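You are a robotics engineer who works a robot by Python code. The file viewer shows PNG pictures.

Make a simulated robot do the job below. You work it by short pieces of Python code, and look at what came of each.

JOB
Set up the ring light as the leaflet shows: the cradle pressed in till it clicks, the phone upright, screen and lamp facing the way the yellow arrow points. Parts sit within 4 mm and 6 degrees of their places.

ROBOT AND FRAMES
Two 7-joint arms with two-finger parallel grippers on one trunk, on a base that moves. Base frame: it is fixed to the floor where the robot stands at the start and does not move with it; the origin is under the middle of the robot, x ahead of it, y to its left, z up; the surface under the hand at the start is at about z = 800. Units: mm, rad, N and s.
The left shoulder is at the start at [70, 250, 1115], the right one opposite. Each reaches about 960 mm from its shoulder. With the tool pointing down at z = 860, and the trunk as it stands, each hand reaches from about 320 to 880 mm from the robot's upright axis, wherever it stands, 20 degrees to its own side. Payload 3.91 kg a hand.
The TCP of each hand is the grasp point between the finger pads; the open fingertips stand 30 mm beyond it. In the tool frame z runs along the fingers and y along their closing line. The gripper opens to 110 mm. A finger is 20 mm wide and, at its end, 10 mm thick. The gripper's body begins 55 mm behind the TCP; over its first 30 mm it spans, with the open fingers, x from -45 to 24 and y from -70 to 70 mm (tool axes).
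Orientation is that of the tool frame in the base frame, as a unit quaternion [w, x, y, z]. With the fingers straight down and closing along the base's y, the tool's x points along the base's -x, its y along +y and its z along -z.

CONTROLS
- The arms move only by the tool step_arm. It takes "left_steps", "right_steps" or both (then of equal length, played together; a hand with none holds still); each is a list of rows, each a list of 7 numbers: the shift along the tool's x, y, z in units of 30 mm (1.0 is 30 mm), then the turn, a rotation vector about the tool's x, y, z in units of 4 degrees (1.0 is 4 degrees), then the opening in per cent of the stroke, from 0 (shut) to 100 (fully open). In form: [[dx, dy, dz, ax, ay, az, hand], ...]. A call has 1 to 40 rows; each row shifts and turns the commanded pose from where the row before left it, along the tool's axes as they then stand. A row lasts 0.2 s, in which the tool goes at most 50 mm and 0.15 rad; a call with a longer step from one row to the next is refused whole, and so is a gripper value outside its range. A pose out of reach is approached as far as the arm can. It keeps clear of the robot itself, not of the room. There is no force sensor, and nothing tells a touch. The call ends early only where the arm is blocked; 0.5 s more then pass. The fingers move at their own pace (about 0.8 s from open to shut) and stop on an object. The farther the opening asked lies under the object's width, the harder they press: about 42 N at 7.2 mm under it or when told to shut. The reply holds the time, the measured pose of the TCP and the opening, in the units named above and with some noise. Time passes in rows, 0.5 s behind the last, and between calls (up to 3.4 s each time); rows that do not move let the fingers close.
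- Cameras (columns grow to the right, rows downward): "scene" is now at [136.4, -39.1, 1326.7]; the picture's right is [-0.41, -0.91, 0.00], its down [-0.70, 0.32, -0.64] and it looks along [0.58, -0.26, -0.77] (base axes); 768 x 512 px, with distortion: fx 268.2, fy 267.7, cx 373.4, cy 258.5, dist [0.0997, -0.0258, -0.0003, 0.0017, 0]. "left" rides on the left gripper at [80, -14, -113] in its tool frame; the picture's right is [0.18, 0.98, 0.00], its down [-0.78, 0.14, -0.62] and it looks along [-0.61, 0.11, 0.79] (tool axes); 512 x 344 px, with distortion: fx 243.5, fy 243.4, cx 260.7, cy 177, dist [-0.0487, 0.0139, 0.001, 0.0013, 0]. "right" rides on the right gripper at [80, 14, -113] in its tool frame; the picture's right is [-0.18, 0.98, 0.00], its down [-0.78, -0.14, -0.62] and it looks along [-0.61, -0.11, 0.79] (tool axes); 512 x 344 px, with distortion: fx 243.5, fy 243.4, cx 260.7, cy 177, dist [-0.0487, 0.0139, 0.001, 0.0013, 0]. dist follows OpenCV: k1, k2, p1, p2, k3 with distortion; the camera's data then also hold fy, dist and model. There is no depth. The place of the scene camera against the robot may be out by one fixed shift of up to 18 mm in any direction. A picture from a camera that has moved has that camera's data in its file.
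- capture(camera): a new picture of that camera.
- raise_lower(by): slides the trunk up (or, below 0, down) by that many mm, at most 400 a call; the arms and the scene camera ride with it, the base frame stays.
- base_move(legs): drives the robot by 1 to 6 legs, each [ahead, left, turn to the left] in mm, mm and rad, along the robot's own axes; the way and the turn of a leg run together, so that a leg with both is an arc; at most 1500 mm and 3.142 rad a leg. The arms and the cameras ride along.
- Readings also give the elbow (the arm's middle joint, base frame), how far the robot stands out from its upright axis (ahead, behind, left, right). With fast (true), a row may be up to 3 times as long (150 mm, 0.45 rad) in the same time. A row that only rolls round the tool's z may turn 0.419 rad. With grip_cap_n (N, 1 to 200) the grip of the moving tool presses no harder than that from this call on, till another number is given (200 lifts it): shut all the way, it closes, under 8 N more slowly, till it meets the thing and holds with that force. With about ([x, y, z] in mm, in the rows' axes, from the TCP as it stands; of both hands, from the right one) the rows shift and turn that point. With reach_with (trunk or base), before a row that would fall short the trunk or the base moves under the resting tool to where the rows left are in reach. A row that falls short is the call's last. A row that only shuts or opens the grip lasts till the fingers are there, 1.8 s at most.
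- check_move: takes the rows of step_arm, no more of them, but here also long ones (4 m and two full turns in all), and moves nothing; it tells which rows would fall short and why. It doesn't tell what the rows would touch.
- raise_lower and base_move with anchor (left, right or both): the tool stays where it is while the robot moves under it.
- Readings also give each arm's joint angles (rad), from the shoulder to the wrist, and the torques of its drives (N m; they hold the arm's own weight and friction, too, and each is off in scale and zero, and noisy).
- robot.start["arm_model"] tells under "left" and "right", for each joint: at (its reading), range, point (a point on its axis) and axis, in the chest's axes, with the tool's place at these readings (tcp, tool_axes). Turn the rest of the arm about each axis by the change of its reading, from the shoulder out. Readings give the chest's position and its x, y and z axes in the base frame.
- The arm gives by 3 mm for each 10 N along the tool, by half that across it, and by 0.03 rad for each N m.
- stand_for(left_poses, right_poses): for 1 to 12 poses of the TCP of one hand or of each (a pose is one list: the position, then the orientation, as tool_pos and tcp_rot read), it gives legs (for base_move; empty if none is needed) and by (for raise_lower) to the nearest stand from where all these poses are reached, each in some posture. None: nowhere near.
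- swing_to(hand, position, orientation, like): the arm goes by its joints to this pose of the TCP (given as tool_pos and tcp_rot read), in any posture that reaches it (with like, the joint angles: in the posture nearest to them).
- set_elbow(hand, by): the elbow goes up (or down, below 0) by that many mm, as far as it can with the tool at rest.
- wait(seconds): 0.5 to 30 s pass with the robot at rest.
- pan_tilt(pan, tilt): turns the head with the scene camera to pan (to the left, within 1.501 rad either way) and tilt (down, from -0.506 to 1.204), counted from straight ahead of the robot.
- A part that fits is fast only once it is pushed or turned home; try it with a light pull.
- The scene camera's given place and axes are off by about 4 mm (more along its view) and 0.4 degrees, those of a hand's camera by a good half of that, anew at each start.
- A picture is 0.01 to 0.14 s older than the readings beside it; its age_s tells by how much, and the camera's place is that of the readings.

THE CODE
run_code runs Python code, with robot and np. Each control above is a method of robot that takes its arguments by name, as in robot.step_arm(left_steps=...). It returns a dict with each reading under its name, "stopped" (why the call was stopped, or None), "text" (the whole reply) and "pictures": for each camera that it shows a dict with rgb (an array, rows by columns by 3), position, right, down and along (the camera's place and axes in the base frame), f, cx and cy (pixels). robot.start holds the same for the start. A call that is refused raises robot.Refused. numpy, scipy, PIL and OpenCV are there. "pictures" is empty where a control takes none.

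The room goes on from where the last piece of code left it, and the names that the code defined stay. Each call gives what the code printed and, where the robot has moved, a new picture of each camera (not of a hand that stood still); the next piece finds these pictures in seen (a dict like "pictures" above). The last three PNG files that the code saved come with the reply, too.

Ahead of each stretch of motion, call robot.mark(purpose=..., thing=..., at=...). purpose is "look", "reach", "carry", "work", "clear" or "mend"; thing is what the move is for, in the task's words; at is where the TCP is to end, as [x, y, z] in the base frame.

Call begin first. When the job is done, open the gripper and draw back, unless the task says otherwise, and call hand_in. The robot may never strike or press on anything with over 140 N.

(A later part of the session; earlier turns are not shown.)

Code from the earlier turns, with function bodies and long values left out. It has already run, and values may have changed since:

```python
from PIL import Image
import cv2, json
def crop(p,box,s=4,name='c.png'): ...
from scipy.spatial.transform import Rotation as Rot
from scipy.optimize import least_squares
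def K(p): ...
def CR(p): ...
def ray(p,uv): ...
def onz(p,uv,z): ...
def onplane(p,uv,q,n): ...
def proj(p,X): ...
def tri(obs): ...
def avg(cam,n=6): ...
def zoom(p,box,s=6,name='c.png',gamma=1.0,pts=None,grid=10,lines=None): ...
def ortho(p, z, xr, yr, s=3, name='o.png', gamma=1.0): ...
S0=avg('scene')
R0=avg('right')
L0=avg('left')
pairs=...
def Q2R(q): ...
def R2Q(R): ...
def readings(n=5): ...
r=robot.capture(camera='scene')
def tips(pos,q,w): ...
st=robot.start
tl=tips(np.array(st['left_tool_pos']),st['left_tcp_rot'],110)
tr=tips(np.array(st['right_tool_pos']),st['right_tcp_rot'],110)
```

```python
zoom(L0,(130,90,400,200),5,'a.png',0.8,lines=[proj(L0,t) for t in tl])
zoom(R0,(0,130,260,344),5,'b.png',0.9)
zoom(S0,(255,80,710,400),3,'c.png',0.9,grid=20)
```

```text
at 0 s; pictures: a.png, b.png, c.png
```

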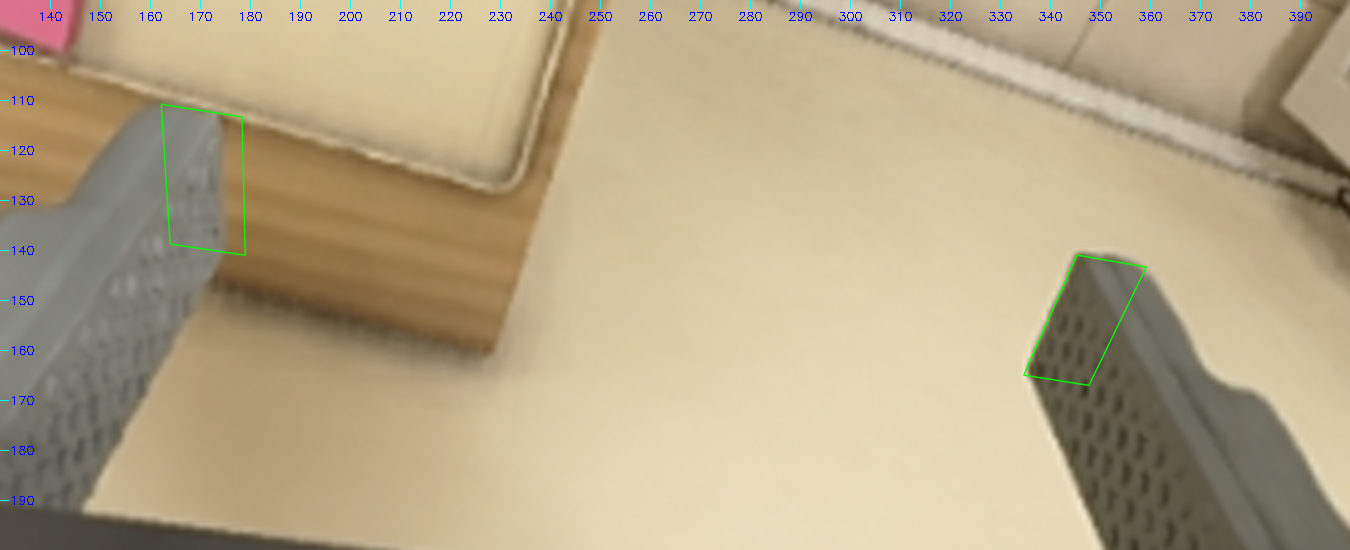

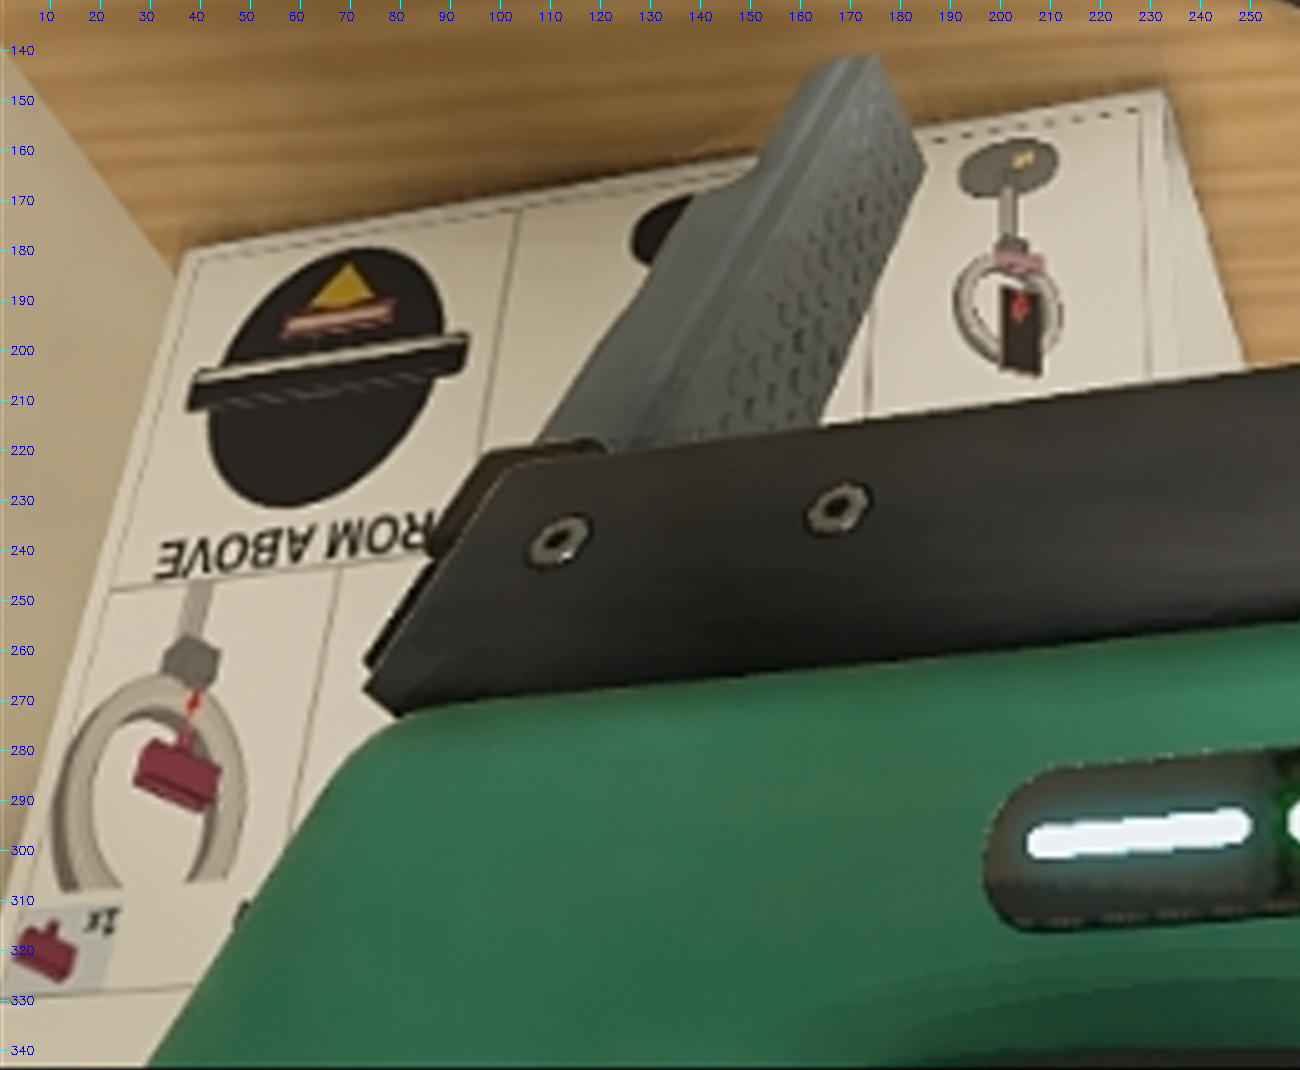

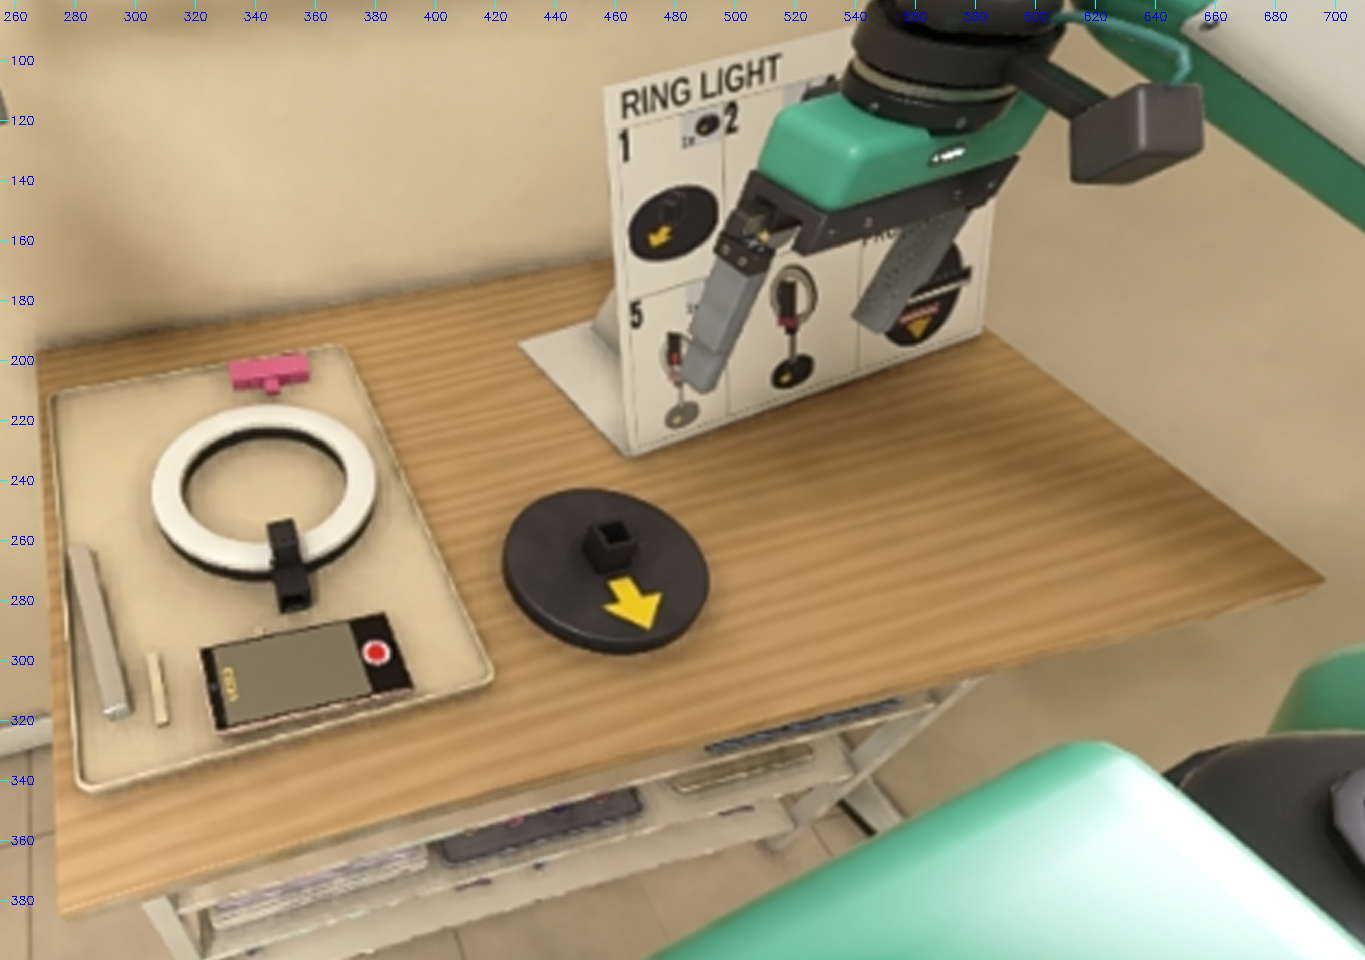

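```python
V={}
def addview(name,p,cam): 
    p=dict(p); p['cam']=cam; V[name]=p; return p
addview('S0',S0,'scene');addview('R0',R0,'right');addview('L0',L0,'left')
CAL={'scene':np.zeros(6),'right':np.zeros(6),'left':np.zeros(6)}
VD={}
def corr(p,cal=None,vd=None):
    c=(CAL if cal is None else cal)[p['cam']].copy()
    if vd is not None: c=c+vd
    R=CR(p); q=dict(p)
    q['position']=np.array(p['position'])+R@c[:3]
    R2=R@Rot.from_rotvec(c[3:]).as_matrix()
    q['right'],q['down'],q['along']=R2.T
    return q
def C(n): return corr(V[n],None,VD.get(n))
def fproj(p,X):
    c=(np.array(X,float).reshape(-1,3)-p['position'])@np.array([p['right'],p['down'],p['along']]).T
    x=c[:,0]/c[:,2];y=c[:,1]/c[:,2];r2=x*x+y*y;k1,k2,p1,p2,k3=p['dist']
    f=1+k1*r2+k2*r2*r2
    return np.c_[p['f']*(x*f+2*p1*x*y+p2*(r2+2*x*x))+p['cx'],p['fy']*(y*f+p1*(r2+2*y*y)+2*p2*x*y)+p['cy']]
OB={
'phBRf':{'S0':(383.2,284.1),'R0':(399.8,85.3)},
'phBRn':{'S0':(392.6,309.0),'R0':(413.8,36.5)},
'phTLf':{'S0':(321.6,296.0),'R0':(498.8,86.3)},
'red':{'S0':(380.3,297.3),'R0':(419.8,62.2)},
'blkL':{'S0':(344,254.5),'R0':(446,142.3)},
'blkR':{'S0':(352.3,252.8),'R0':(433,142.3)},
'crL':{'S0':(331.2,200.7),'L0':(143,100.3)},
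'crR':{'S0':(356.6,197.5),'L0':(99.7,83.7)},
'poleFL':{'S0':(277.5,262.2),'L0':(262.7,12.3),'R0':(501,155.5)},
'arrTip':{'S0':(471.2,290.4),'R0':(281.3,35.9)},
'arrL':{'S0':(455.3,282.1),'R0':(298.6,57.4)},
'arrR':{'S0':(475.9,277.1),'R0':(262.9,58.7)},
'arrBL':{'S0':(457.0,273.5),'R0':(286.8,72.6)},
'arrBR':{'S0':(464.5,271.5),'R0':(274.1,72.9)},
'soFL':{'S0':(454.5,254.5),'R0':(288.4,102.4)},
'soFR':{'S0':(461.8,253.6),'R0':(274.9,102.6)},
'soNR':{'S0':(465.7,259.5),'R0':(275.4,88.9)},
'soNL':{'S0':(458.4,261.2),'R0':(289.0,88.7)},
'tblFL':{'S0':(267.3,196.8),'L0':(228.7,160.6)},
'leafL':{'S0':(464.8,232.3),'R0':(232.6,147.8)},
'leafR':{'S0':(582.3,191.3),'R0':(37.2,179.8)},
'leafArr':{'S0':(560.8,192.6),'R0':(70,182.4)},
}
def T(st,h,v): return np.array(st[h+'_tool_pos'])+Q2R(st[h+'_tcp_rot'])@np.array(v,float)
FIX=[ # view, world point, uv, sigma px
('R0',T(st,'right',(10,55,30)),(342,112.5),1.0),('R0',T(st,'right',(-10,55,30)),(342,140),1.0),
('R0',T(st,'right',(10,-55,30)),(175.5,140.6),1.0),('R0',T(st,'right',(-10,-55,30)),(185.2,163.6),1.0),
('L0',T(st,'left',(10,55,30)),(344.7,140.3),1.0),('L0',T(st,'left',(-10,55,30)),(335.3,164),1.0),
('L0',T(st,'left',(10,-55,30)),(174.3,112.3),1.0),('L0',T(st,'left',(-10,-55,30)),(174.8,139.5),1.0),
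('S0',T(st,'left',(10,55,30)),(176.6,133.5),.7),('S0',T(st,'left',(10,-55,30)),(252,122.5),.7),
('S0',T(st,'right',(10,-55,30)),(547.8,191.8),.7),('S0',T(st,'right',(-10,-55,30)),(538.4,185.8),.7),
('S0',T(st,'right',(10,65,30)),(488.5,211.8),.7),
]
PTS={}
def BA(verbose=True):
    names=[k for k in OB if len(OB[k])>1]; cams=['scene','right','left']
    vs=sorted({v for k in names for v in OB[k]}|{f[0] for f in FIX})
    X0=np.array([tri([(C(v),uv) for v,uv in OB[k].items()])[0] for k in names])
    sig={'scene':np.array([10,10,10,.005,.005,.005]),'right':np.array([2,2,2,.004,.004,.004]),'left':np.array([2,2,2,.004,.004,.004])}
    vsig=np.array([.3,.3,.3,.001,.001,.001])
    def unpack(x):
        cal={c:x[6*i:6*i+6]*sig[c] for i,c in enumerate(cams)}
        vd={v:x[18+6*i:24+6*i]*vsig for i,v in enumerate(vs)}
        return cal,vd,x[18+6*len(vs):].reshape(-1,3)
    byv={v:([i for i,k in enumerate(names) if v in OB[k]],np.array([OB[k][v] for k in names if v in OB[k]]).reshape(-1,2)) for v in vs}
    def res(x):
        cal,vd,X=unpack(x); r=[x[:18+6*len(vs)]]
        cv={v:corr(V[v],cal,vd[v]) for v in vs}
        for v in vs:
            if len(byv[v][0]): r.append(((fproj(cv[v],X[byv[v][0]])-byv[v][1])/0.35).ravel())
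        for v,W,uv,s in FIX: r.append(((fproj(cv[v],W)[0]-uv)/s))
        return np.concatenate(r)
    x0=np.r_[np.concatenate([CAL[c]/sig[c] for c in cams]),np.zeros(6*len(vs)),X0.ravel()]
    s=least_squares(res,x0,loss='soft_l1',f_scale=2.)
    cal,vd,X=unpack(s.x); CAL.update(cal); VD.update(vd)
    cov=np.linalg.inv(s.jac.T@s.jac); sd=np.sqrt(np.diag(cov))
    for i,c in enumerate(cams): print(c,CAL[c][:3],np.degrees(CAL[c][3:]),'sd',(sd[6*i:6*i+6]*sig[c])[:3],np.degrees((sd[6*i:6*i+6]*sig[c])[3:]))
    for i,k in enumerate(names):
        PTS[k]=X[i]
        if verbose: print(k,X[i],sd[18+6*len(vs):].reshape(-1,3)[i],{v:np.round(fproj(C(v),X[i])[0]-uv,1).tolist() for v,uv in OB[k].items()})
    if verbose:
        for v,W,uv,s_ in FIX: print(v,fproj(C(v),W)[0]-uv)
BA()
```

```text
scene [-7.8  -3.96 -5.86] [-0.18 -0.08 -0.1 ] sd [1.81 1.91 0.93] [0.2  0.16 0.11]
right [ 2.15  1.86 -0.19] [-0.15  0.35 -0.04] sd [0.68 0.72 0.85] [0.18 0.16 0.13]
left [ 1.27 -0.38  3.16] [-0.2  -0.02  0.08] sd [0.7  0.75 0.94] [0.22 0.17 0.17]
phBRf [ 453.82 -198.82  811.01] [1.06 0.82 1.81] {'S0': [0.1, 0.1], 'R0': [0.0, 0.1]}
phBRn [ 387.64 -189.55  809.7 ] [0.9  0.84 1.71] {'S0': [-0.1, -0.1], 'R0': [-0.0, -0.1]}
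phTLf [473.15 -57.06 825.7 ] [1.16 0.99 1.85] {'S0': [-0.1, -0.2], 'R0': [-0.0, -0.1]}
red [ 422.8  -176.54  813.82] [0.97 0.84 1.73] {'S0': [0.0, 0.1], 'R0': [0.0, 0.0]}
blkL [ 537.71 -136.07  859.45] [1.25 0.86 1.69] {'S0': [-0.1, -0.1], 'R0': [-0.0, -0.1]}
blkR [ 535.24 -155.87  858.26] [1.24 0.84 1.68] {'S0': [0.0, 0.0], 'R0': [0.0, 0.0]}
crL [ 791.56 -185.38  816.48] [2.7  1.45 3.32] {'S0': [0.1, -0.1], 'L0': [0.1, -0.0]}
crR [ 771.73 -260.    818.61] [2.55 1.78 3.19] {'S0': [-0.0, 0.0], 'L0': [-0.0, 0.0]}
poleFL [616.5   10.67 816.13] [1.32 0.92 2.01] {'S0': [0.3, 0.0], 'L0': [0.1, 0.1], 'R0': [0.1, -0.0]}
arrTip [ 356.16 -370.5   815.92] [0.89 0.77 2.01] {'S0': [-0.3, -0.3], 'R0': [-0.1, -0.2]}
arrL [ 386.8  -350.07  818.9 ] [0.91 0.74 1.89] {'S0': [0.1, 0.1], 'R0': [0.0, 0.0]}
arrR [ 379.1  -399.45  821.46] [0.94 0.84 2.09] {'S0': [-0.2, -0.2], 'R0': [-0.1, -0.1]}
arrBL [ 404.81 -368.45  818.55] [1.03 0.79 2.17] {'S0': [0.3, 0.4], 'R0': [0.1, 0.3]}
arrBR [ 401.57 -386.59  820.43] [1.04 0.82 2.25] {'S0': [0.4, 0.4], 'R0': [0.1, 0.3]}
soFL [ 435.56 -372.92  853.5 ] [1.03 0.72 1.86] {'S0': [0.1, 0.2], 'R0': [0.1, 0.1]}
soFR [ 433.28 -391.7   850.99] [1.05 0.78 1.92] {'S0': [-0.1, -0.1], 'R0': [-0.0, -0.0]}
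soNR [ 414.03 -388.3   851.81] [0.96 0.75 1.86] {'S0': [0.0, 0.0], 'R0': [0.0, 0.0]}
soNL [ 416.73 -370.05  852.18] [0.95 0.71 1.8 ] {'S0': [-0.1, -0.1], 'R0': [-0.0, -0.1]}
tblFL [914.54 -13.31 796.02] [4.91 1.22 4.89] {'S0': [-0.1, 0.1], 'L0': [-0.1, -0.0]}
leafL [ 521.03 -479.01  805.65] [1.96 1.53 2.94] {'S0': [0.1, 0.1], 'R0': [0.0, 0.1]}
leafR [ 517.8  -888.21  810.92] [ 8.74 19.83 13.52] {'S0': [-0.2, -0.1], 'R0': [-0.1, -0.1]}
leafArr [ 527.38 -807.17  825.83] [ 6.74 12.68  9.63] {'S0': [0.1, 0.1], 'R0': [0.0, 0.0]}
R0 [0.17 0.39]
R0 [-0.69  0.46]
R0 [-0.17 -0.97]
R0 [0.58 0.02]
L0 [ 0.41 -0.58]
L0 [-1.    0.22]
L0 [ 0.06 -0.56]
L0 [0.56 0.52]
S0 [ 0.14 -0.25]
S0 [-0.81 -0.01]
S0 [-0.11 -0.01]
S0 [ 0.03 -0.29]
S0 [-0.24 -0.06]
at 0 s; pictures: none, as the robot has not moved
```

```python
ortho(C('S0'),815,(300,860),(-500,70),2,'a.png',0.7)
ortho(C('R0'),815,(300,720),(-500,70),2,'b.png',0.7)
AM=st['arm_model']
def chest(st): return np.array(st['chest position']),np.array(st['chest axes']).T
def FK(h,q,ch=None,full=False):
    m=AM[h]; R=np.eye(3); t=np.zeros(3); pts=[];axs=[]
    for i in range(7):
        a=np.array(m['axis'][i]); a=a/np.linalg.norm(a); p=np.array(m['point'][i])
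        pts.append(R@p+t); axs.append(R@a)
        Ri=Rot.from_rotvec(a*(q[i]-m['at'][i])).as_matrix()
        t=t+R@(p-Ri@p); R=R@Ri
    P=R@np.array(m['tcp'])+t; Rt=R@np.array(m['tool_axes']).T
    cp,cR=ch if ch is not None else chest(st)
    if full: return cp+cR@P,cR@Rt,np.array([cp+cR@p for p in pts]),np.array([cR@a for a in axs])
    return cp+cR@P,cR@Rt
print(FK('right',st['right_joint angles'],full=True))
print(onz(C('S0'),[(274,386),(697,273),(583,189),(267,197)],800))
print(onz(C('S0'),[(277.5,262.2),(284.3,261.3),(289.3,315.8),(296.6,314.0)],818))
```

```text
(array([ 379.17, -403.48, 1073.86]), array([[-1., -0.,  0.],
       [-0.,  1.,  0.],
       [-0.,  0., -1.]]), array([[  69.8 , -174.6 , 1115.57],
       [  69.8 , -250.2 , 1115.54],
       [  87.8 , -368.57, 1108.31],
       [ 147.27, -642.79, 1101.29],
       [ 230.12, -575.97, 1156.76],
       [ 378.77, -403.53, 1263.86],
       [ 378.87, -403.47, 1208.86]]), array([[ 0.  , -1.  ,  0.  ],
       [-0.37,  0.  , -0.93],
       [ 0.15, -0.99, -0.06],
       [-0.48, -0.13,  0.87],
       [ 0.59,  0.69,  0.43],
       [ 0.76, -0.65,  0.  ],
       [ 0.  ,  0.  , -1.  ]]))
[[ 342.54   74.81  800.  ]
 [ 200.67 -868.7   800.  ]
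 [ 532.54 -917.34  800.  ]
 [ 908.33  -12.85  800.  ]]
[[615.15  11.21 818.  ]
 [611.28  -4.29 818.  ]
 [459.22  17.98 818.  ]
 [456.97   3.24 818.  ]]
at 0 s; pictures: a.png, b.png
```

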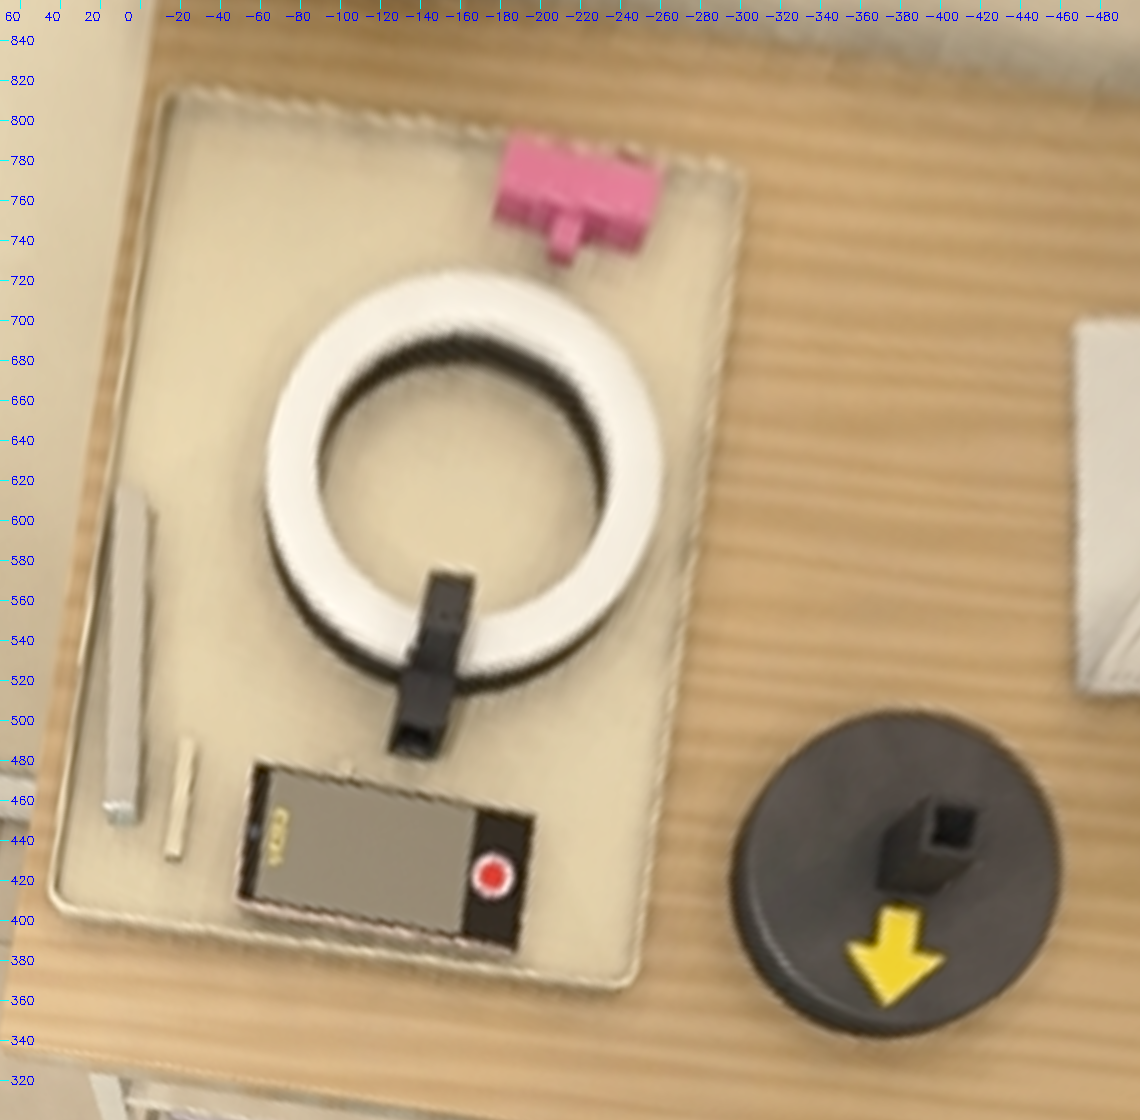

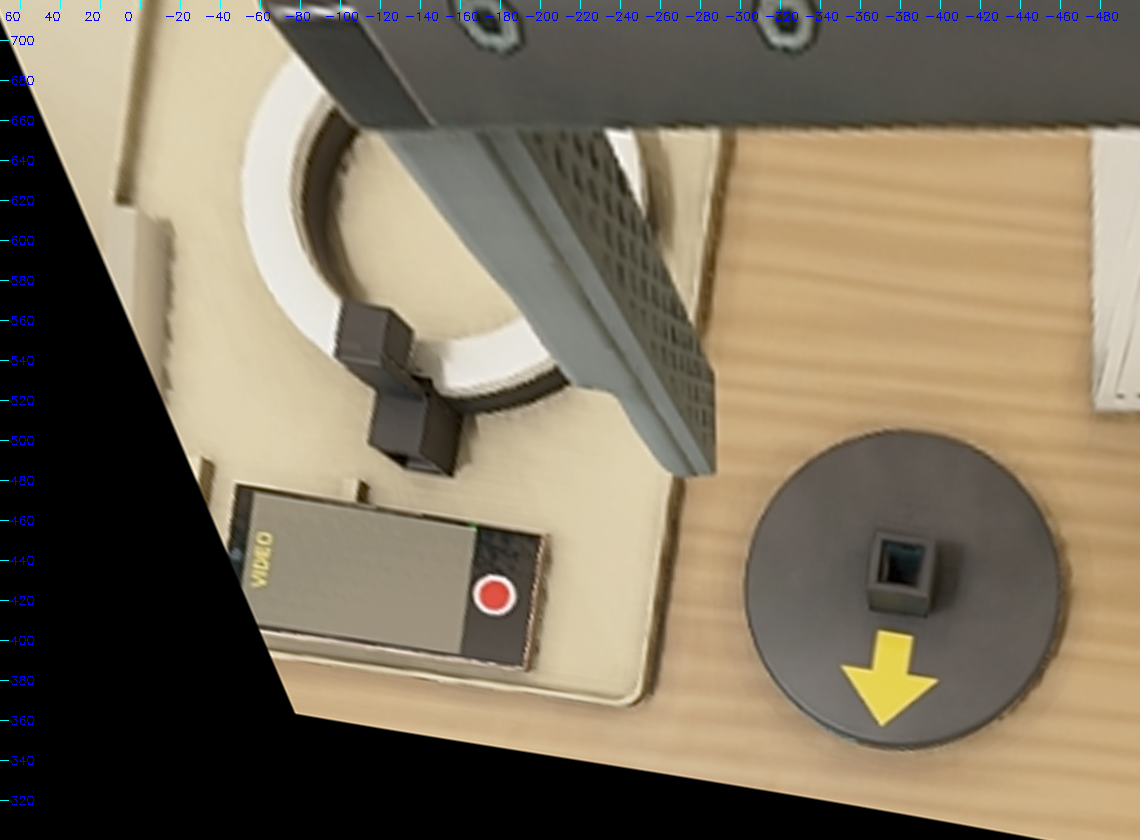

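```python
def Rz(d): return Rot.from_euler('z',d,degrees=True).as_matrix()
def Ry(d): return Rot.from_euler('y',d,degrees=True).as_matrix()
def Rx(d): return Rot.from_euler('x',d,degrees=True).as_matrix()
DOWN=np.diag([-1.,1,-1])
def pickR(yaw,a): return Rz(yaw)@Ry(a)@DOWN
def placeR(yaw,a): return Rz(yaw)@Ry(a-90)@DOWN
print(pickR(0,30)[:,2],placeR(0,30)[:,2],placeR(0,30)[:,0])
def IK(h,P,R,q0,ch=None,w=0.02):
    rng=np.array(AM[h]['range']); mid=rng.mean(1); half=(rng[:,1]-rng[:,0])/2
    def f(q):
        p,r=FK(h,q,ch)
        return np.r_[(p-P)/10,Rot.from_matrix(r@R.T).as_rotvec()*20,w*((q-mid)/half)**3*5]
    s=least_squares(f,np.clip(q0,rng[:,0]+1e-3,rng[:,1]-1e-3),bounds=(rng[:,0],rng[:,1]))
    p,r,pts,_=FK(h,s.x,ch,True)
    return s.x,np.linalg.norm(p-P),np.degrees(Rot.from_matrix(r@R.T).magnitude()),np.min(np.minimum(s.x-rng[:,0],rng[:,1]-s.x)),pts[3]
def poses(ap=30,ar=20,ac=10,aph=20):
    o={}
    def add(n,tip,R): o[n]=(np.array(tip,float)-22*R[:,2],R)
    add('pole pick',(505,8,811),pickR(-2.6,ap)); add('pole place',(425,-381,870),placeR(-8.5,ap))
    add('ring pick',(495,-139,817),pickR(-10,ar)); add('ring place',(425,-381,965),placeR(-8.5,ar))
    add('crad pick',(768,-220,811),pickR(-15,ac)); add('crad place',(395,-376,1020),placeR(-8.5,ac))
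    add('ph pick',(432,-115,815),pickR(82,aph)); add('ph place',(395,-376,1090),placeR(-8.5,aph))
    return o
cp,cR=chest(st)
for h in ['right']:
  for dx,dy,dz in [(0,0,0),(0,0,150),(-100,0,0),(-100,0,80),(-50,80,50)]:
    print(h,dx,dy,dz)
    for n,(P,R) in poses().items():
        q,e,ea,m,el=IK(h,P,R,np.array(st[h+'_joint angles']),(cp+[dx,dy,dz],cR))
        print('  %-11s'%n,q,'e %.1f %.1f margin %.2f'%(e,ea,m),el.round())
```

```text
[-0.5   0.   -0.87] [ 0.87  0.   -0.5 ] [-0.5   0.   -0.87]
right 0 0 0
  pole pick   [ 1.45  0.24 -1.71  1.42  1.97 -1.57  1.19] e 0.0 0.0 margin 0.44 [ 459. -328. 1065.]
  pole place  [-0.13  1.67 -0.61  2.51 -0.27 -1.    1.89] e 27.7 3.2 margin 0.00 [  89. -649. 1140.]
  ring pick   [ 1.49  0.65 -1.72  1.78  1.8  -1.48  1.28] e 0.0 0.0 margin 0.52 [ 400. -475. 1085.]
  ring place  [ 0.04  1.95 -0.73  2.51 -0.55 -0.85  2.3 ] e 56.7 10.0 margin 0.00 [  79. -626. 1254.]
  crad pick   [ 1.44  0.29 -1.56  0.67  1.62 -1.59  0.64] e 0.0 0.0 margin 0.41 [ 455. -347. 1065.]
  crad place  [ 0.05  2.09 -0.93  2.51 -1.1  -1.07  2.68] e 73.0 17.3 margin 0.00 [  73. -605. 1301.]
  ph pick     [ 1.69  0.39 -1.99  2.04  1.57 -1.53  0.19] e 0.0 0.0 margin 0.47 [ 444. -386. 1154.]
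  ph place    [ 0.42  2.57 -0.56  2.51  0.42 -0.13  2.02] e 64.0 16.4 margin 0.00 [ -50. -477. 1423.]
right 0 0 150
  pole pick   [ 1.17  0.18 -1.68  1.21  1.73 -1.51  1.06] e 0.0 0.0 margin 0.50 [ 435. -302. 1110.]
  pole place  [-0.12  1.31 -0.84  2.3  -0.54 -1.05  1.8 ] e 0.0 0.0 margin 0.22 [  69. -633. 1147.]
  ring pick   [ 1.16  0.59 -1.65  1.6   1.55 -1.4   1.18] e 0.0 0.0 margin 0.60 [ 385. -455. 1128.]
  ring place  [-0.04  1.46 -0.9   2.46 -0.65 -1.18  1.91] e 0.0 0.0 margin 0.05 [  80. -646. 1207.]
  crad pick   [ 1.22  0.02 -1.05  0.11  1.08 -1.43  0.33] e 1.7 0.4 margin 0.07 [ 449. -240. 1138.]
  crad place  [-0.35  1.51 -0.71  2.51 -0.97 -1.31  2.04] e 12.2 2.7 margin 0.00 [  72. -649. 1226.]
  ph pick     [ 1.3   0.39 -1.96  1.85  1.23 -1.53  0.15] e 0.0 0.0 margin 0.47 [ 432. -384. 1159.]
  ph place    [-0.16  1.91 -0.8   2.51 -0.89 -1.07  2.43] e 60.4 12.6 margin 0.00 [ 103. -632. 1382.]
right -100 0 0
  pole pick   [ 1.45  0.09 -1.7   0.97  1.97 -1.7   0.92] e 0.0 0.0 margin 0.30 [ 367. -267. 1064.]
  pole place  [ 0.18  1.33 -0.57  2.38  0.11 -1.1   1.38] e 0.0 0.0 margin 0.13 [   6. -636. 1013.]
  ring pick   [ 1.5   0.51 -1.72  1.41  1.84 -1.55  1.05] e 0.0 0.0 margin 0.46 [ 328. -427. 1086.]
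  ring place  [ 0.19  1.41 -0.42  2.48  0.1  -1.13  1.42] e 0.0 0.0 margin 0.03 [   1. -644. 1050.]
  crad pick   [ 1.43  0.02 -0.95  0.1   0.99 -1.48  0.33] e 36.2 9.8 margin 0.07 [ 367. -240. 1069.]
  crad place  [ 0.28  1.59 -0.57  2.51 -0.14 -1.04  1.7 ] e 29.2 2.7 margin 0.00 [ -14. -650. 1119.]
  ph pick     [ 1.67  0.37 -1.96  1.75  1.57 -1.56 -0.07] e 0.0 0.0 margin 0.45 [ 348. -377. 1144.]
  ph place    [ 0.83  1.55 -0.58  2.51  0.69 -1.21  1.23] e 19.0 3.2 margin 0.00 [  -4. -650. 1114.]
right -100 0 80
  pole pick   [ 1.31  0.05 -1.67  0.85  1.84 -1.66  0.85] e 0.0 0.0 margin 0.34 [ 356. -248. 1089.]
  pole place  [ 0.01  1.18 -0.55  2.26 -0.1  -1.01  1.38] e 0.0 0.0 margin 0.25 [ -12. -616. 1034.]
  ring pick   [ 1.34  0.48 -1.68  1.33  1.72 -1.5   1.01] e 0.0 0.0 margin 0.51 [ 324. -416. 1111.]
  ring place  [-0.06  1.24 -0.37  2.39 -0.15 -1.06  1.4 ] e 0.0 0.0 margin 0.12 [ -19. -627. 1060.]
  crad pick   [ 1.33  0.02 -1.12  0.1   1.15 -1.34  0.33] e 43.6 11.5 margin 0.07 [ 361. -240. 1110.]
  crad place  [-0.    1.44 -0.52  2.51 -0.4  -1.15  1.7 ] e 1.3 0.2 margin 0.00 [ -13. -646. 1135.]
  ph pick     [ 1.48  0.36 -1.93  1.67  1.41 -1.54 -0.07] e 0.0 0.0 margin 0.47 [ 348. -374. 1153.]
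  ph place    [ 0.44  1.58 -0.56  2.51  0.29 -1.06  1.46] e 24.5 2.6 margin 0.00 [ -11. -650. 1195.]
right -50 80 50
  pole pick   [ 1.39  0.34 -1.73  1.29  1.91 -1.6   0.98] e 0.0 0.0 margin 0.41 [ 397. -283. 1092.]
  pole place  [ 0.36  1.65 -1.08  2.32 -0.26 -0.83  1.88] e 0.0 0.0 margin 0.20 [  24. -570. 1181.]
  ring pick   [ 1.39  0.72 -1.7   1.59  1.73 -1.5   1.03] e 0.0 0.0 margin 0.50 [ 328. -420. 1108.]
  ring place  [ 0.71  1.77 -1.3   2.44 -0.31 -0.85  1.92] e 0.0 0.0 margin 0.08 [ -16. -566. 1216.]
  crad pick   [ 1.35  0.11 -0.74  0.1   0.79 -1.53  0.22] e 15.0 4.1 margin 0.07 [ 412. -200. 1092.]
  crad place  [ 0.37  1.93 -1.08  2.51 -0.66 -0.98  2.27] e 8.1 1.4 margin 0.00 [ -17. -550. 1286.]
  ph pick     [ 1.54  0.59 -1.96  1.95  1.38 -1.56 -0.04] e 0.0 0.0 margin 0.45 [ 361. -379. 1149.]
  ph place    [ 0.5   2.18 -0.84  2.51 -0.06 -0.56  2.07] e 18.5 3.6 margin 0.00 [ -73. -506. 1364.]
at 0 s; pictures: none, as the robot has not moved
```

```python
for h in ['left']:
  for dx,dy,dz in [(0,0,0),(0,0,-80),(0,-150,0),(-50,-200,0),(-30,-300,0),(-80,-350,0)]:
    print(h,dx,dy,dz)
    for n,(P,R) in poses().items():
        q,e,ea,m,el=IK(h,P,R,np.array(st[h+'_joint angles']),(cp+[dx,dy,dz],cR))
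        print('  %-11s'%n,q,'e %.1f %.1f margin %.2f'%(e,ea,m),el.round())
ps=poses()
for h in ['left','right']:
    try:
        r=robot.stand_for(**{h+'_poses':[list(P)+R2Q(R) for P,R in ps.values()]}); print(h,r['text'])
    except Exception as e: print(e)
```

```text
left 0 0 0
  pole pick   [ 1.47  0.26 -1.75  1.43  1.98 -1.59  1.1 ] e 0.0 0.0 margin 0.42 [ 459.  332. 1074.]
  pole place  [ 0.89 -0.4  -1.57  1.54 -0.15 -1.61  1.44] e 42.1 11.5 margin 0.00 [350.  75. 889.]
  ring pick   [ 1.47 -0.07 -1.7   1.26  1.83 -1.56  1.14] e 0.0 0.0 margin 0.33 [ 465.  200. 1073.]
  ring place  [ 1.11 -0.4  -1.57  1.65 -0.11 -1.67  1.47] e 49.8 13.5 margin 0.00 [392.  75. 955.]
  crad pick   [ 1.43 -0.4  -1.57  0.33  1.54 -1.34  0.47] e 62.1 16.4 margin 0.00 [ 427.   75. 1067.]
  crad place  [ 1.09 -0.4  -1.57  1.74 -0.33 -1.7   1.37] e 57.2 15.5 margin 0.00 [388.  75. 947.]
  ph pick     [ 0.99  0.19 -1.25  1.89  1.13 -1.56  2.95] e 0.0 0.0 margin 0.05 [404. 308. 903.]
  ph place    [ 1.95 -0.4  -1.57  1.72  0.74 -1.57  1.89] e 56.4 15.3 margin 0.00 [ 405.   75. 1248.]
left 0 0 -80
  pole pick   [ 1.62  0.27 -1.74  1.48  2.11 -1.64  1.14] e 0.0 0.0 margin 0.37 [ 460.  337. 1050.]
  pole place  [ 1.25 -0.4  -1.57  1.63  0.21 -1.66  1.59] e 49.4 13.4 margin 0.00 [412.  75. 921.]
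  ring pick   [ 1.62 -0.07 -1.69  1.29  1.97 -1.6   1.17] e 0.0 0.0 margin 0.34 [ 467.  204. 1053.]
  ring place  [ 1.6  -0.4  -1.57  1.68  0.4  -1.65  1.71] e 53.8 14.6 margin 0.00 [ 430.   75. 1047.]
  crad pick   [ 1.55 -0.4  -1.57  0.34  1.62 -1.43  0.48] e 58.9 15.9 margin 0.00 [ 430.   75. 1028.]
  crad place  [ 1.79 -0.4  -1.57  1.76  0.42 -1.69  1.78] e 60.3 16.4 margin 0.00 [ 422.   75. 1112.]
  ph pick     [ 1.04  0.13 -1.1   1.92  1.2  -1.74  3.  ] e 0.0 0.0 margin 0.00 [418. 283. 840.]
  ph place    [ 2.34 -0.4  -1.57  1.62  1.09 -1.42  1.93] e 46.7 12.5 margin 0.00 [ 329.   75. 1286.]
left 0 -150 0
  pole pick   [ 1.52  0.58 -1.81  1.61  1.95 -1.61  0.95] e 0.0 0.0 margin 0.40 [ 415.  302. 1092.]
  pole place  [ 0.36 -0.33 -1.27  1.82 -0.7  -1.7   0.9 ] e 0.0 0.0 margin 0.07 [207. -48. 770.]
  ring pick   [ 1.53  0.29 -1.77  1.6   1.84 -1.51  1.11] e 0.0 0.0 margin 0.50 [ 458.  194. 1094.]
  ring place  [ 1.63 -0.36 -1.8   1.89  0.48 -1.95  2.02] e 0.0 0.0 margin 0.04 [ 437.  -60. 1132.]
  crad pick   [ 1.42 -0.37 -1.15  0.1   1.11 -1.55  0.21] e 20.5 5.6 margin 0.03 [ 433.  -63. 1068.]
  crad place  [ 1.82 -0.4  -1.8   1.98  0.53 -2.01  2.13] e 6.6 2.6 margin 0.00 [ 420.  -74. 1202.]
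  ph pick     [ 1.05  0.61 -1.28  2.12  1.29 -1.43  2.84] e 0.0 0.0 margin 0.16 [366. 314. 951.]
  ph place    [ 2.27 -0.37 -1.7   1.95  1.05 -1.7   2.23] e 0.0 0.0 margin 0.03 [ 350.  -65. 1349.]
left -50 -200 0
  pole pick   [ 1.53  0.59 -1.83  1.44  1.95 -1.66  0.77] e 0.0 0.0 margin 0.35 [ 362.  257. 1098.]
  pole place  [ 0.45 -0.2  -1.19  1.9  -0.56 -1.68  0.89] e 0.0 0.0 margin 0.20 [196. -49. 770.]
  ring pick   [ 1.54  0.35 -1.78  1.5   1.84 -1.55  0.94] e 0.0 0.0 margin 0.46 [ 401.  170. 1098.]
  ring place  [ 1.61 -0.18 -1.81  1.97  0.4  -1.88  1.96] e 0.0 0.0 margin 0.13 [ 410.  -41. 1126.]
  crad pick   [ 1.42 -0.3  -1.06  0.1   1.02 -1.49  0.13] e 35.1 9.5 margin 0.07 [ 395.  -84. 1069.]
  crad place  [ 1.86 -0.27 -1.87  2.05  0.51 -1.96  2.16] e 0.0 0.0 margin 0.05 [ 386.  -76. 1218.]
  ph pick     [ 1.18  0.73 -1.39  2.02  1.43 -1.31  2.67] e 0.0 0.0 margin 0.33 [ 309.  302. 1001.]
  ph place    [ 2.19 -0.21 -1.75  2.04  0.94 -1.68  2.18] e 0.0 0.0 margin 0.20 [ 338.  -51. 1337.]
left -30 -300 0
  pole pick   [ 1.55  0.8  -1.86  1.52  1.9  -1.68  0.65] e 0.0 0.0 margin 0.32 [ 333.  222. 1105.]
  pole place  [ 0.21 -0.08 -1.04  2.18 -0.64 -1.6   0.65] e 0.0 0.0 margin 0.32 [ 132. -101.  729.]
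  ring pick   [ 1.55  0.59 -1.8   1.68  1.8  -1.55  0.88] e 0.0 0.0 margin 0.46 [ 382.  157. 1105.]
  ring place  [ 1.79 -0.04 -1.95  2.27  0.5  -1.89  2.2 ] e 0.0 0.0 margin 0.12 [ 431.  -84. 1193.]
  crad pick   [ 1.42 -0.18 -1.12  0.1   1.08 -1.6   0.02] e 10.1 2.8 margin 0.07 [ 427. -141. 1067.]
  crad place  [ 2.04 -0.17 -1.98  2.35  0.63 -1.97  2.42] e 0.0 0.0 margin 0.04 [ 393. -136. 1284.]
  ph pick     [ 1.16  1.   -1.38  2.11  1.52 -1.27  2.49] e 0.0 0.0 margin 0.40 [ 254.  276. 1027.]
  ph place    [ 2.27 -0.02 -1.79  2.34  0.96 -1.69  2.3 ] e 0.0 0.0 margin 0.18 [ 348.  -79. 1370.]
left -80 -350 0
  pole pick   [ 1.55  0.76 -1.88  1.28  1.88 -1.74  0.45] e 0.0 0.0 margin 0.27 [ 294.  160. 1105.]
  pole place  [ 0.3   0.04 -0.92  2.2  -0.45 -1.57  0.66] e 0.0 0.0 margin 0.31 [121. -99. 737.]
  ring pick   [ 1.56  0.62 -1.81  1.51  1.8  -1.59  0.7 ] e 0.0 0.0 margin 0.42 [ 327.  116. 1106.]
  ring place  [ 0.41 -0.02 -0.92  2.29 -0.52 -1.62  0.59] e 0.0 0.0 margin 0.22 [ 159. -124.  753.]
  crad pick   [ 1.43 -0.11 -1.17  0.1   1.13 -1.51 -0.05] e 30.8 8.4 margin 0.07 [ 383. -163. 1069.]
  crad place  [ 0.39 -0.06 -0.97  2.39 -0.68 -1.58  0.53] e 0.0 0.0 margin 0.12 [ 151. -139.  751.]
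  ph pick     [ 1.21  1.04 -1.4   1.95  1.61 -1.27  2.28] e 0.0 0.0 margin 0.57 [ 198.  234. 1042.]
  ph place    [ 2.15  0.2  -1.83  2.38  0.78 -1.66  2.12] e 0.0 0.0 margin 0.14 [ 325.  -39. 1327.]
left legs: [[0.0, -75.0, 0.0], [0.0, 0.0, -0.524]]
by: 0.0
right legs: [[75.0, 150.0, 0.0], [0.0, 0.0, 0.262]]
by: 100.0
at 0 s; pictures: scene
```

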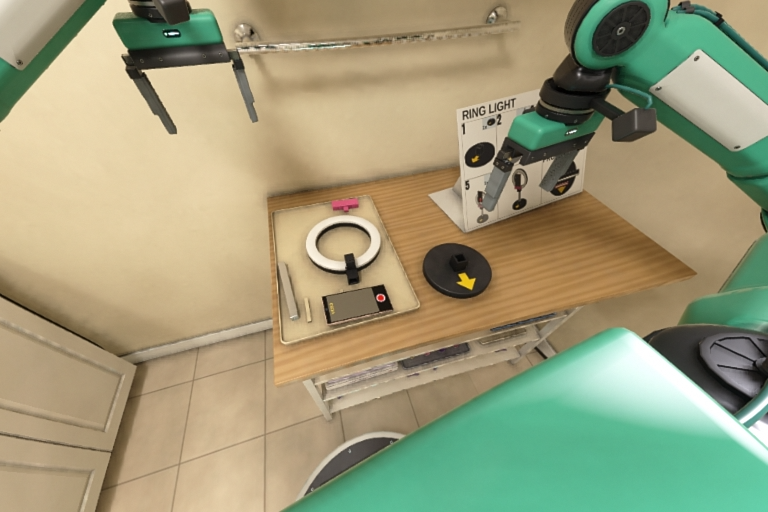

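```python
import itertools,time
def IKf(h,P,R,q0,ch,it=60):
    rng=np.array(AM[h]['range']); mid=rng.mean(1); half=(rng[:,1]-rng[:,0])/2
    q=np.array(q0,float)
    for k in range(it):
        p,r,pts,ax=FK(h,q,ch,True)
        e=np.r_[(P-p)/300,Rot.from_matrix(R@r.T).as_rotvec()]
        J=np.vstack([np.cross(ax,p-pts).T/300,ax.T])
        Ji=J.T@np.linalg.inv(J@J.T+1e-3*np.eye(6))
        dq=Ji@e+(np.eye(7)-np.linalg.pinv(J)@J)@(-0.15*((q-mid)/half)**3)*(k<it-8)
        dq*=min(1,0.4/np.abs(dq).max()); q=np.clip(q+dq,rng[:,0],rng[:,1])
    p,r,pts,_=FK(h,q,ch,True)
    return q,np.linalg.norm(p-P),np.degrees(Rot.from_matrix(r@R.T).magnitude()),np.min(np.minimum(q-rng[:,0],rng[:,1]-q)),pts[3]
def stand(dx,dy,hd,dz): return (Rz(hd)@cp+[dx,dy,dz],Rz(hd)@cR)
t=time.time()
for s_ in [(0,150,0,100),(0,200,0,50),(0,150,10,100),(0,200,10,50),(0,120,0,150),(-20,100,15,150),(0,0,0,250)]:
    print(s_)
    for n,(P,R) in poses(35,20,5,10).items():
        q,e,ea,m,el=IKf('right',P,R,np.array(st['right_joint angles']),stand(*s_),40)
        print('  %-11s'%n,q,'e %.1f %.1f margin %.2f'%(e,ea,m),el.round())
print(time.time()-t)
```

```text
(0, 150, 0, 100)
  pole pick   [ 1.13  0.51 -1.5   1.42  1.71 -1.72  0.97] e 0.0 0.0 margin 0.28 [ 396. -276. 1065.]
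  pole place  [ 0.84  1.75 -1.7   2.2  -0.44 -0.61  2.03] e 0.0 0.0 margin 0.31 [  28. -497. 1250.]
  ring pick   [ 1.04  0.9  -1.36  1.7   1.5  -1.6   0.96] e 0.0 0.0 margin 0.40 [ 300. -400. 1084.]
  ring place  [ 1.44  1.96 -2.1   2.32 -0.58 -0.57  1.97] e 0.0 0.0 margin 0.20 [ -67. -476. 1224.]
  crad pick   [ 1.18  0.4  -1.05  0.55  1.11 -1.52  0.35] e 0.0 0.0 margin 0.49 [ 420. -239. 1080.]
  crad place  [ 2.03  2.41 -2.39  2.38 -0.5  -0.28  1.51] e 0.0 0.0 margin 0.13 [-181. -378. 1074.]
  ph pick     [ 0.98  0.94 -1.44  2.11  1.05 -1.62 -0.25] e 0.0 0.0 margin 0.39 [ 282. -411. 1077.]
  ph place    [ 1.72  2.28 -1.99  2.49 -0.09 -0.4   1.42] e 0.0 0.0 margin 0.02 [-173. -416. 1170.]
(0, 200, 0, 50)
  pole pick   [ 1.22  0.63 -1.52  1.51  1.79 -1.77  0.95] e 0.0 0.0 margin 0.24 [ 385. -270. 1052.]
  pole place  [ 1.23  1.92 -1.88  2.17 -0.07 -0.39  1.62] e 0.0 0.0 margin 0.34 [ -44. -433. 1199.]
  ring pick   [ 1.11  1.01 -1.34  1.74  1.57 -1.67  0.89] e 0.0 0.0 margin 0.34 [ 278. -378. 1067.]
  ring place  [ 1.64  2.12 -2.02  2.27 -0.01 -0.33  1.4 ] e 0.0 0.0 margin 0.25 [-124. -400. 1143.]
  crad pick   [ 1.24  0.47 -1.05  0.56  1.14 -1.59  0.29] e 0.0 0.0 margin 0.42 [ 417. -217. 1056.]
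  crad place  [ 1.97  2.39 -2.14  2.33  0.07 -0.19  1.1 ] e 0.0 0.0 margin 0.18 [-184. -336. 1046.]
  ph pick     [ 1.03  1.08 -1.37  2.17  1.15 -1.65 -0.35] e 0.0 0.0 margin 0.34 [ 247. -394. 1063.]
  ph place    [ 1.67  2.3  -1.75  2.39  0.46 -0.29  1.02] e 0.0 0.0 margin 0.12 [-182. -360. 1136.]
(0, 150, 10, 100)
  pole pick   [ 1.05  0.75 -1.42  1.58  1.72 -1.68  1.03] e 0.0 0.0 margin 0.33 [ 420. -294. 1067.]
  pole place  [ 1.58  2.16 -2.33  2.22 -0.28 -0.45  1.63] e 0.0 0.0 margin 0.23 [ -37. -456. 1199.]
  ring pick   [ 0.85  1.14 -1.2   1.83  1.51 -1.55  0.99] e 0.0 0.0 margin 0.46 [ 314. -410. 1099.]
  ring place  [ 1.78  2.44 -2.24  2.33 -0.18 -0.33  1.36] e 0.0 0.0 margin 0.12 [-124. -399. 1143.]
  crad pick   [ 1.06  0.74 -1.06  0.87  1.24 -1.52  0.49] e 0.0 0.0 margin 0.48 [ 425. -291. 1075.]
  crad place  [ 1.96  2.57 -2.22  2.39 -0.19 -0.11  1.16] e 63.9 10.7 margin 0.00 [-140. -363. 1079.]
  ph pick     [ 0.78  1.16 -1.27  2.23  1.03 -1.58 -0.19] e 0.0 0.0 margin 0.29 [ 300. -416. 1093.]
  ph place    [ 1.73  2.57 -1.93  2.49  0.2  -0.24  1.08] e 26.4 4.0 margin 0.00 [-162. -370. 1157.]
(0, 200, 10, 50)
  pole pick   [ 1.13  0.89 -1.42  1.67  1.79 -1.73  1.01] e 0.0 0.0 margin 0.27 [ 403. -285. 1053.]
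  pole place  [ 1.53  2.27 -2.1   2.18  0.22 -0.3   1.18] e 0.0 0.0 margin 0.30 [ -72. -390. 1166.]
  ring pick   [ 0.87  1.26 -1.13  1.86  1.59 -1.62  0.91] e 0.0 0.0 margin 0.39 [ 287. -385. 1083.]
  ring place  [ 1.69  2.46 -2.01  2.27  0.36 -0.23  0.95] e 0.0 0.0 margin 0.11 [-133. -348. 1121.]
  crad pick   [ 1.13  0.82 -1.07  0.87  1.27 -1.59  0.42] e 0.0 0.0 margin 0.42 [ 419. -266. 1052.]
  crad place  [ 1.86  2.57 -2.01  2.33  0.49 -0.07  0.69] e 43.6 6.2 margin 0.00 [-152. -318. 1065.]
  ph pick     [ 0.75  1.33 -1.14  2.28  1.14 -1.58 -0.31] e 0.0 0.0 margin 0.23 [ 261. -398. 1089.]
  ph place    [ 1.64  2.57 -1.71  2.39  0.85 -0.17  0.61] e 21.6 2.9 margin 0.00 [-166. -321. 1142.]
(0, 120, 0, 150)
  pole pick   [ 1.05  0.41 -1.48  1.3   1.63 -1.7   0.94] e 0.0 0.0 margin 0.31 [ 395. -271. 1080.]
  pole place  [ 0.51  1.61 -1.5   2.16 -0.55 -0.76  2.12] e 0.0 0.0 margin 0.35 [  73. -531. 1263.]
  ring pick   [ 0.95  0.81 -1.36  1.64  1.43 -1.56  0.97] e 0.0 0.0 margin 0.45 [ 310. -405. 1101.]
  ring place  [ 0.89  1.75 -1.82  2.29 -0.8  -0.87  2.25] e 0.0 0.0 margin 0.22 [  27. -527. 1294.]
  crad pick   [ 1.14  0.29 -1.    0.41  1.04 -1.44  0.32] e 0.0 0.0 margin 0.37 [ 426. -229. 1112.]
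  crad place  [ 2.02  2.32 -2.57  2.36 -1.   -0.45  1.92] e 18.9 2.4 margin 0.00 [-161. -431. 1137.]
  ph pick     [ 0.9   0.83 -1.46  2.02  0.96 -1.59 -0.22] e 0.0 0.0 margin 0.42 [ 293. -413. 1091.]
  ph place    [ 1.67  2.19 -2.19  2.5  -0.58 -0.54  1.79] e 0.0 0.0 margin 0.01 [-146. -466. 1231.]
(-20, 100, 15, 150)
  pole pick   [ 0.95  0.71 -1.37  1.47  1.65 -1.63  1.02] e 0.0 0.0 margin 0.37 [ 427. -293. 1085.]
  pole place  [ 1.55  2.03 -2.54  2.2  -0.62 -0.68  2.04] e 0.0 0.0 margin 0.03 [  46. -518. 1252.]
  ring pick   [ 0.74  1.1  -1.17  1.77  1.46 -1.47  1.04] e 0.0 0.0 margin 0.54 [ 338. -423. 1124.]
  ring place  [ 1.79  2.44 -2.45  2.33 -0.64 -0.48  1.72] e 0.0 0.0 margin 0.11 [ -95. -457. 1185.]
  crad pick   [ 0.98  0.73 -1.01  0.81  1.21 -1.45  0.52] e 0.0 0.0 margin 0.56 [ 432. -301. 1102.]
  crad place  [ 2.    2.57 -2.41  2.4  -0.98 -0.16  1.75] e 96.1 18.3 margin 0.00 [-111. -420. 1116.]
  ph pick     [ 0.7   1.09 -1.29  2.13  0.95 -1.53 -0.11] e 0.0 0.0 margin 0.38 [ 331. -422. 1113.]
  ph place    [ 1.69  2.57 -2.17  2.51 -0.58 -0.37  1.71] e 26.9 4.5 margin 0.00 [-140. -431. 1216.]
(0, 0, 0, 250)
  pole pick   [ 0.89  0.03 -1.37  0.83  1.4  -1.65  0.82] e 0.0 0.0 margin 0.36 [ 383. -244. 1116.]
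  pole place  [ 0.04  1.18 -1.08  2.07 -0.57 -0.97  1.87] e 0.0 0.0 margin 0.45 [  86. -614. 1198.]
  ring pick   [ 0.83  0.5  -1.36  1.4   1.26 -1.48  1.04] e 0.0 0.0 margin 0.53 [ 338. -423. 1124.]
  ring place  [ 0.12  1.3  -1.2   2.22 -0.83 -1.17  2.02] e 0.0 0.0 margin 0.29 [  92. -630. 1241.]
  crad pick   [ 1.02  0.15 -1.09  0.43  1.01 -1.31  0.5 ] e 34.5 1.5 margin 0.40 [ 413. -292. 1164.]
  crad place  [ 0.15  1.32 -1.36  2.28 -1.15 -1.41  2.13] e 0.0 0.0 margin 0.24 [  92. -633. 1251.]
  ph pick     [ 0.79  0.49 -1.53  1.73  0.81 -1.54 -0.13] e 0.0 0.0 margin 0.47 [ 328. -422. 1112.]
  ph place    [ 0.34  1.49 -1.44  2.5  -0.95 -1.37  2.04] e 0.0 0.0 margin 0.02 [  89. -647. 1317.]
4.2785727977752686
at 0 s; pictures: none, as the robot has not moved
```

```python
from scipy.spatial.transform import Slerp
from scipy.ndimage import gaussian_filter1d
CMD={'P':np.array(st['right_tool_pos']),'R':Q2R(st['right_tcp_rot']),'g':100.}
LAST=st
def plan(wps,v=32.,w=0.10,sm=0.12,nmin=2,start=None):
    s0=start or CMD
    Ps=[s0['P']];Rs=[s0['R']];gs=[s0['g']]
    for wp in wps:
        Ps.append(np.array(wp[0],float));Rs.append(wp[1]);gs.append(wp[2] if len(wp)>2 else gs[-1])
    Ps=np.array(Ps);RR=Rot.from_matrix(np.array(Rs))
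    d=[max(np.linalg.norm(Ps[i+1]-Ps[i])/v,(RR[i].inv()*RR[i+1]).magnitude()/w,1e-3) for i in range(len(wps))]
    s=np.r_[0,np.cumsum(d)];N=400;u=np.linspace(0,s[-1],N)
    Pd=np.array([np.interp(u,s,Ps[:,k]) for k in range(3)]).T
    qd=Slerp(s,RR)(np.clip(u,0,s[-1])).as_quat()
    for i in range(1,N):
        if qd[i]@qd[i-1]<0: qd[i]*=-1
    gd=np.interp(u,s,gs)
    if len(wps)>1 and sm:
        sg=min(sm*N/2,0.45*min(d)/s[-1]*N)
        def smo(A):
            B=np.vstack([2*A[0]-A[:0:-1],A,2*A[-1]-A[-2::-1]]); return gaussian_filter1d(B,sg,axis=0)[N-1:2*N-1]
        Pd=smo(Pd);qd=smo(qd)
    n=max(nmin,int(np.ceil(s[-1]+ (2 if s[-1]>3 else 1))))
    vel=np.minimum(1,np.minimum(np.arange(n)+.8,n-np.arange(n)-.3)/2.2); f=np.cumsum(vel)/vel.sum()
    out=[]
    for x in f*(N-1):
        P=np.array([np.interp(x,np.arange(N),Pd[:,k]) for k in range(3)])
        q=np.array([np.interp(x,np.arange(N),qd[:,k]) for k in range(4)])
        out.append((P,Rot.from_quat(q).as_matrix(),float(np.interp(x,np.arange(N),gd))))
    out[-1]=(Ps[-1],Rs[-1],gs[-1])
    return out
def torows(traj,start=None):
    s0=start or CMD; P,R=s0['P'],s0['R']; rows=[]
    for P2,R2,g in traj:
        rows.append(list(R.T@(P2-P)/30)+list(np.degrees(Rot.from_matrix(R.T@R2).as_rotvec())/4)+[float(np.clip(g,0,100))]); P,R=P2,R2
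    return [[float(x) for x in r] for r in rows]
def meas(r=None):
    r=r or LAST; return np.array(r['right_tool_pos']),Q2R(r['right_tcp_rot'])
def report(r):
    global LAST; LAST=r
    P,R=meas(r)
    print('t',r['time'],'stopped',r['stopped'],'P',P,'err',P-CMD['P'],'roterr',np.degrees(Rot.from_matrix(R@CMD['R'].T).as_rotvec()),'w',r['right_width'])
    print(' q',r['right_joint angles'],'tau',r['right_joint torques'],'elbow',r['right_elbow'],'chest',r['chest position'])
def run(traj,**kw):
    r=robot.step_arm(right_steps=torows(traj),**kw)
    CMD['P'],CMD['R'],CMD['g']=traj[-1]
    report(r); return r
def go(wps,v=32.,w=0.10,sm=0.12,nmin=2,**kw): return run(plan(wps,v,w,sm,nmin),**kw)
def check(wps,**k):
    r=robot.check_move(right_steps=torows(plan(wps,**k))); print(r['text'])
wp=[((480,-200,1000),pickR(-4,12),100)]
check(wp+[((545,0,900),pickR(-2.6,30),30)])
robot.mark(purpose='reach',thing='pole',at=[480,-200,1000])
r=go(wp)
print(r['pictures'].keys())
```

```text
every row is in reach
t 3.2 stopped None P [ 478.5 -198.4  998.6] err [-1.5  1.6 -1.4] roterr [-0.06 -0.17  0.2 ] w 110.0
 q [1.567, 0.822, -1.367, 2.0, 1.85, -1.815, 1.293] tau [22.64, 1.51, 9.41, -0.8, 0.03, -0.2, 0.03] elbow [356.2, -531.2, 1121.4] chest [4.5, -0.7, 1115.9]
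dict_keys([])
at 3 s; pictures: scene, right
```

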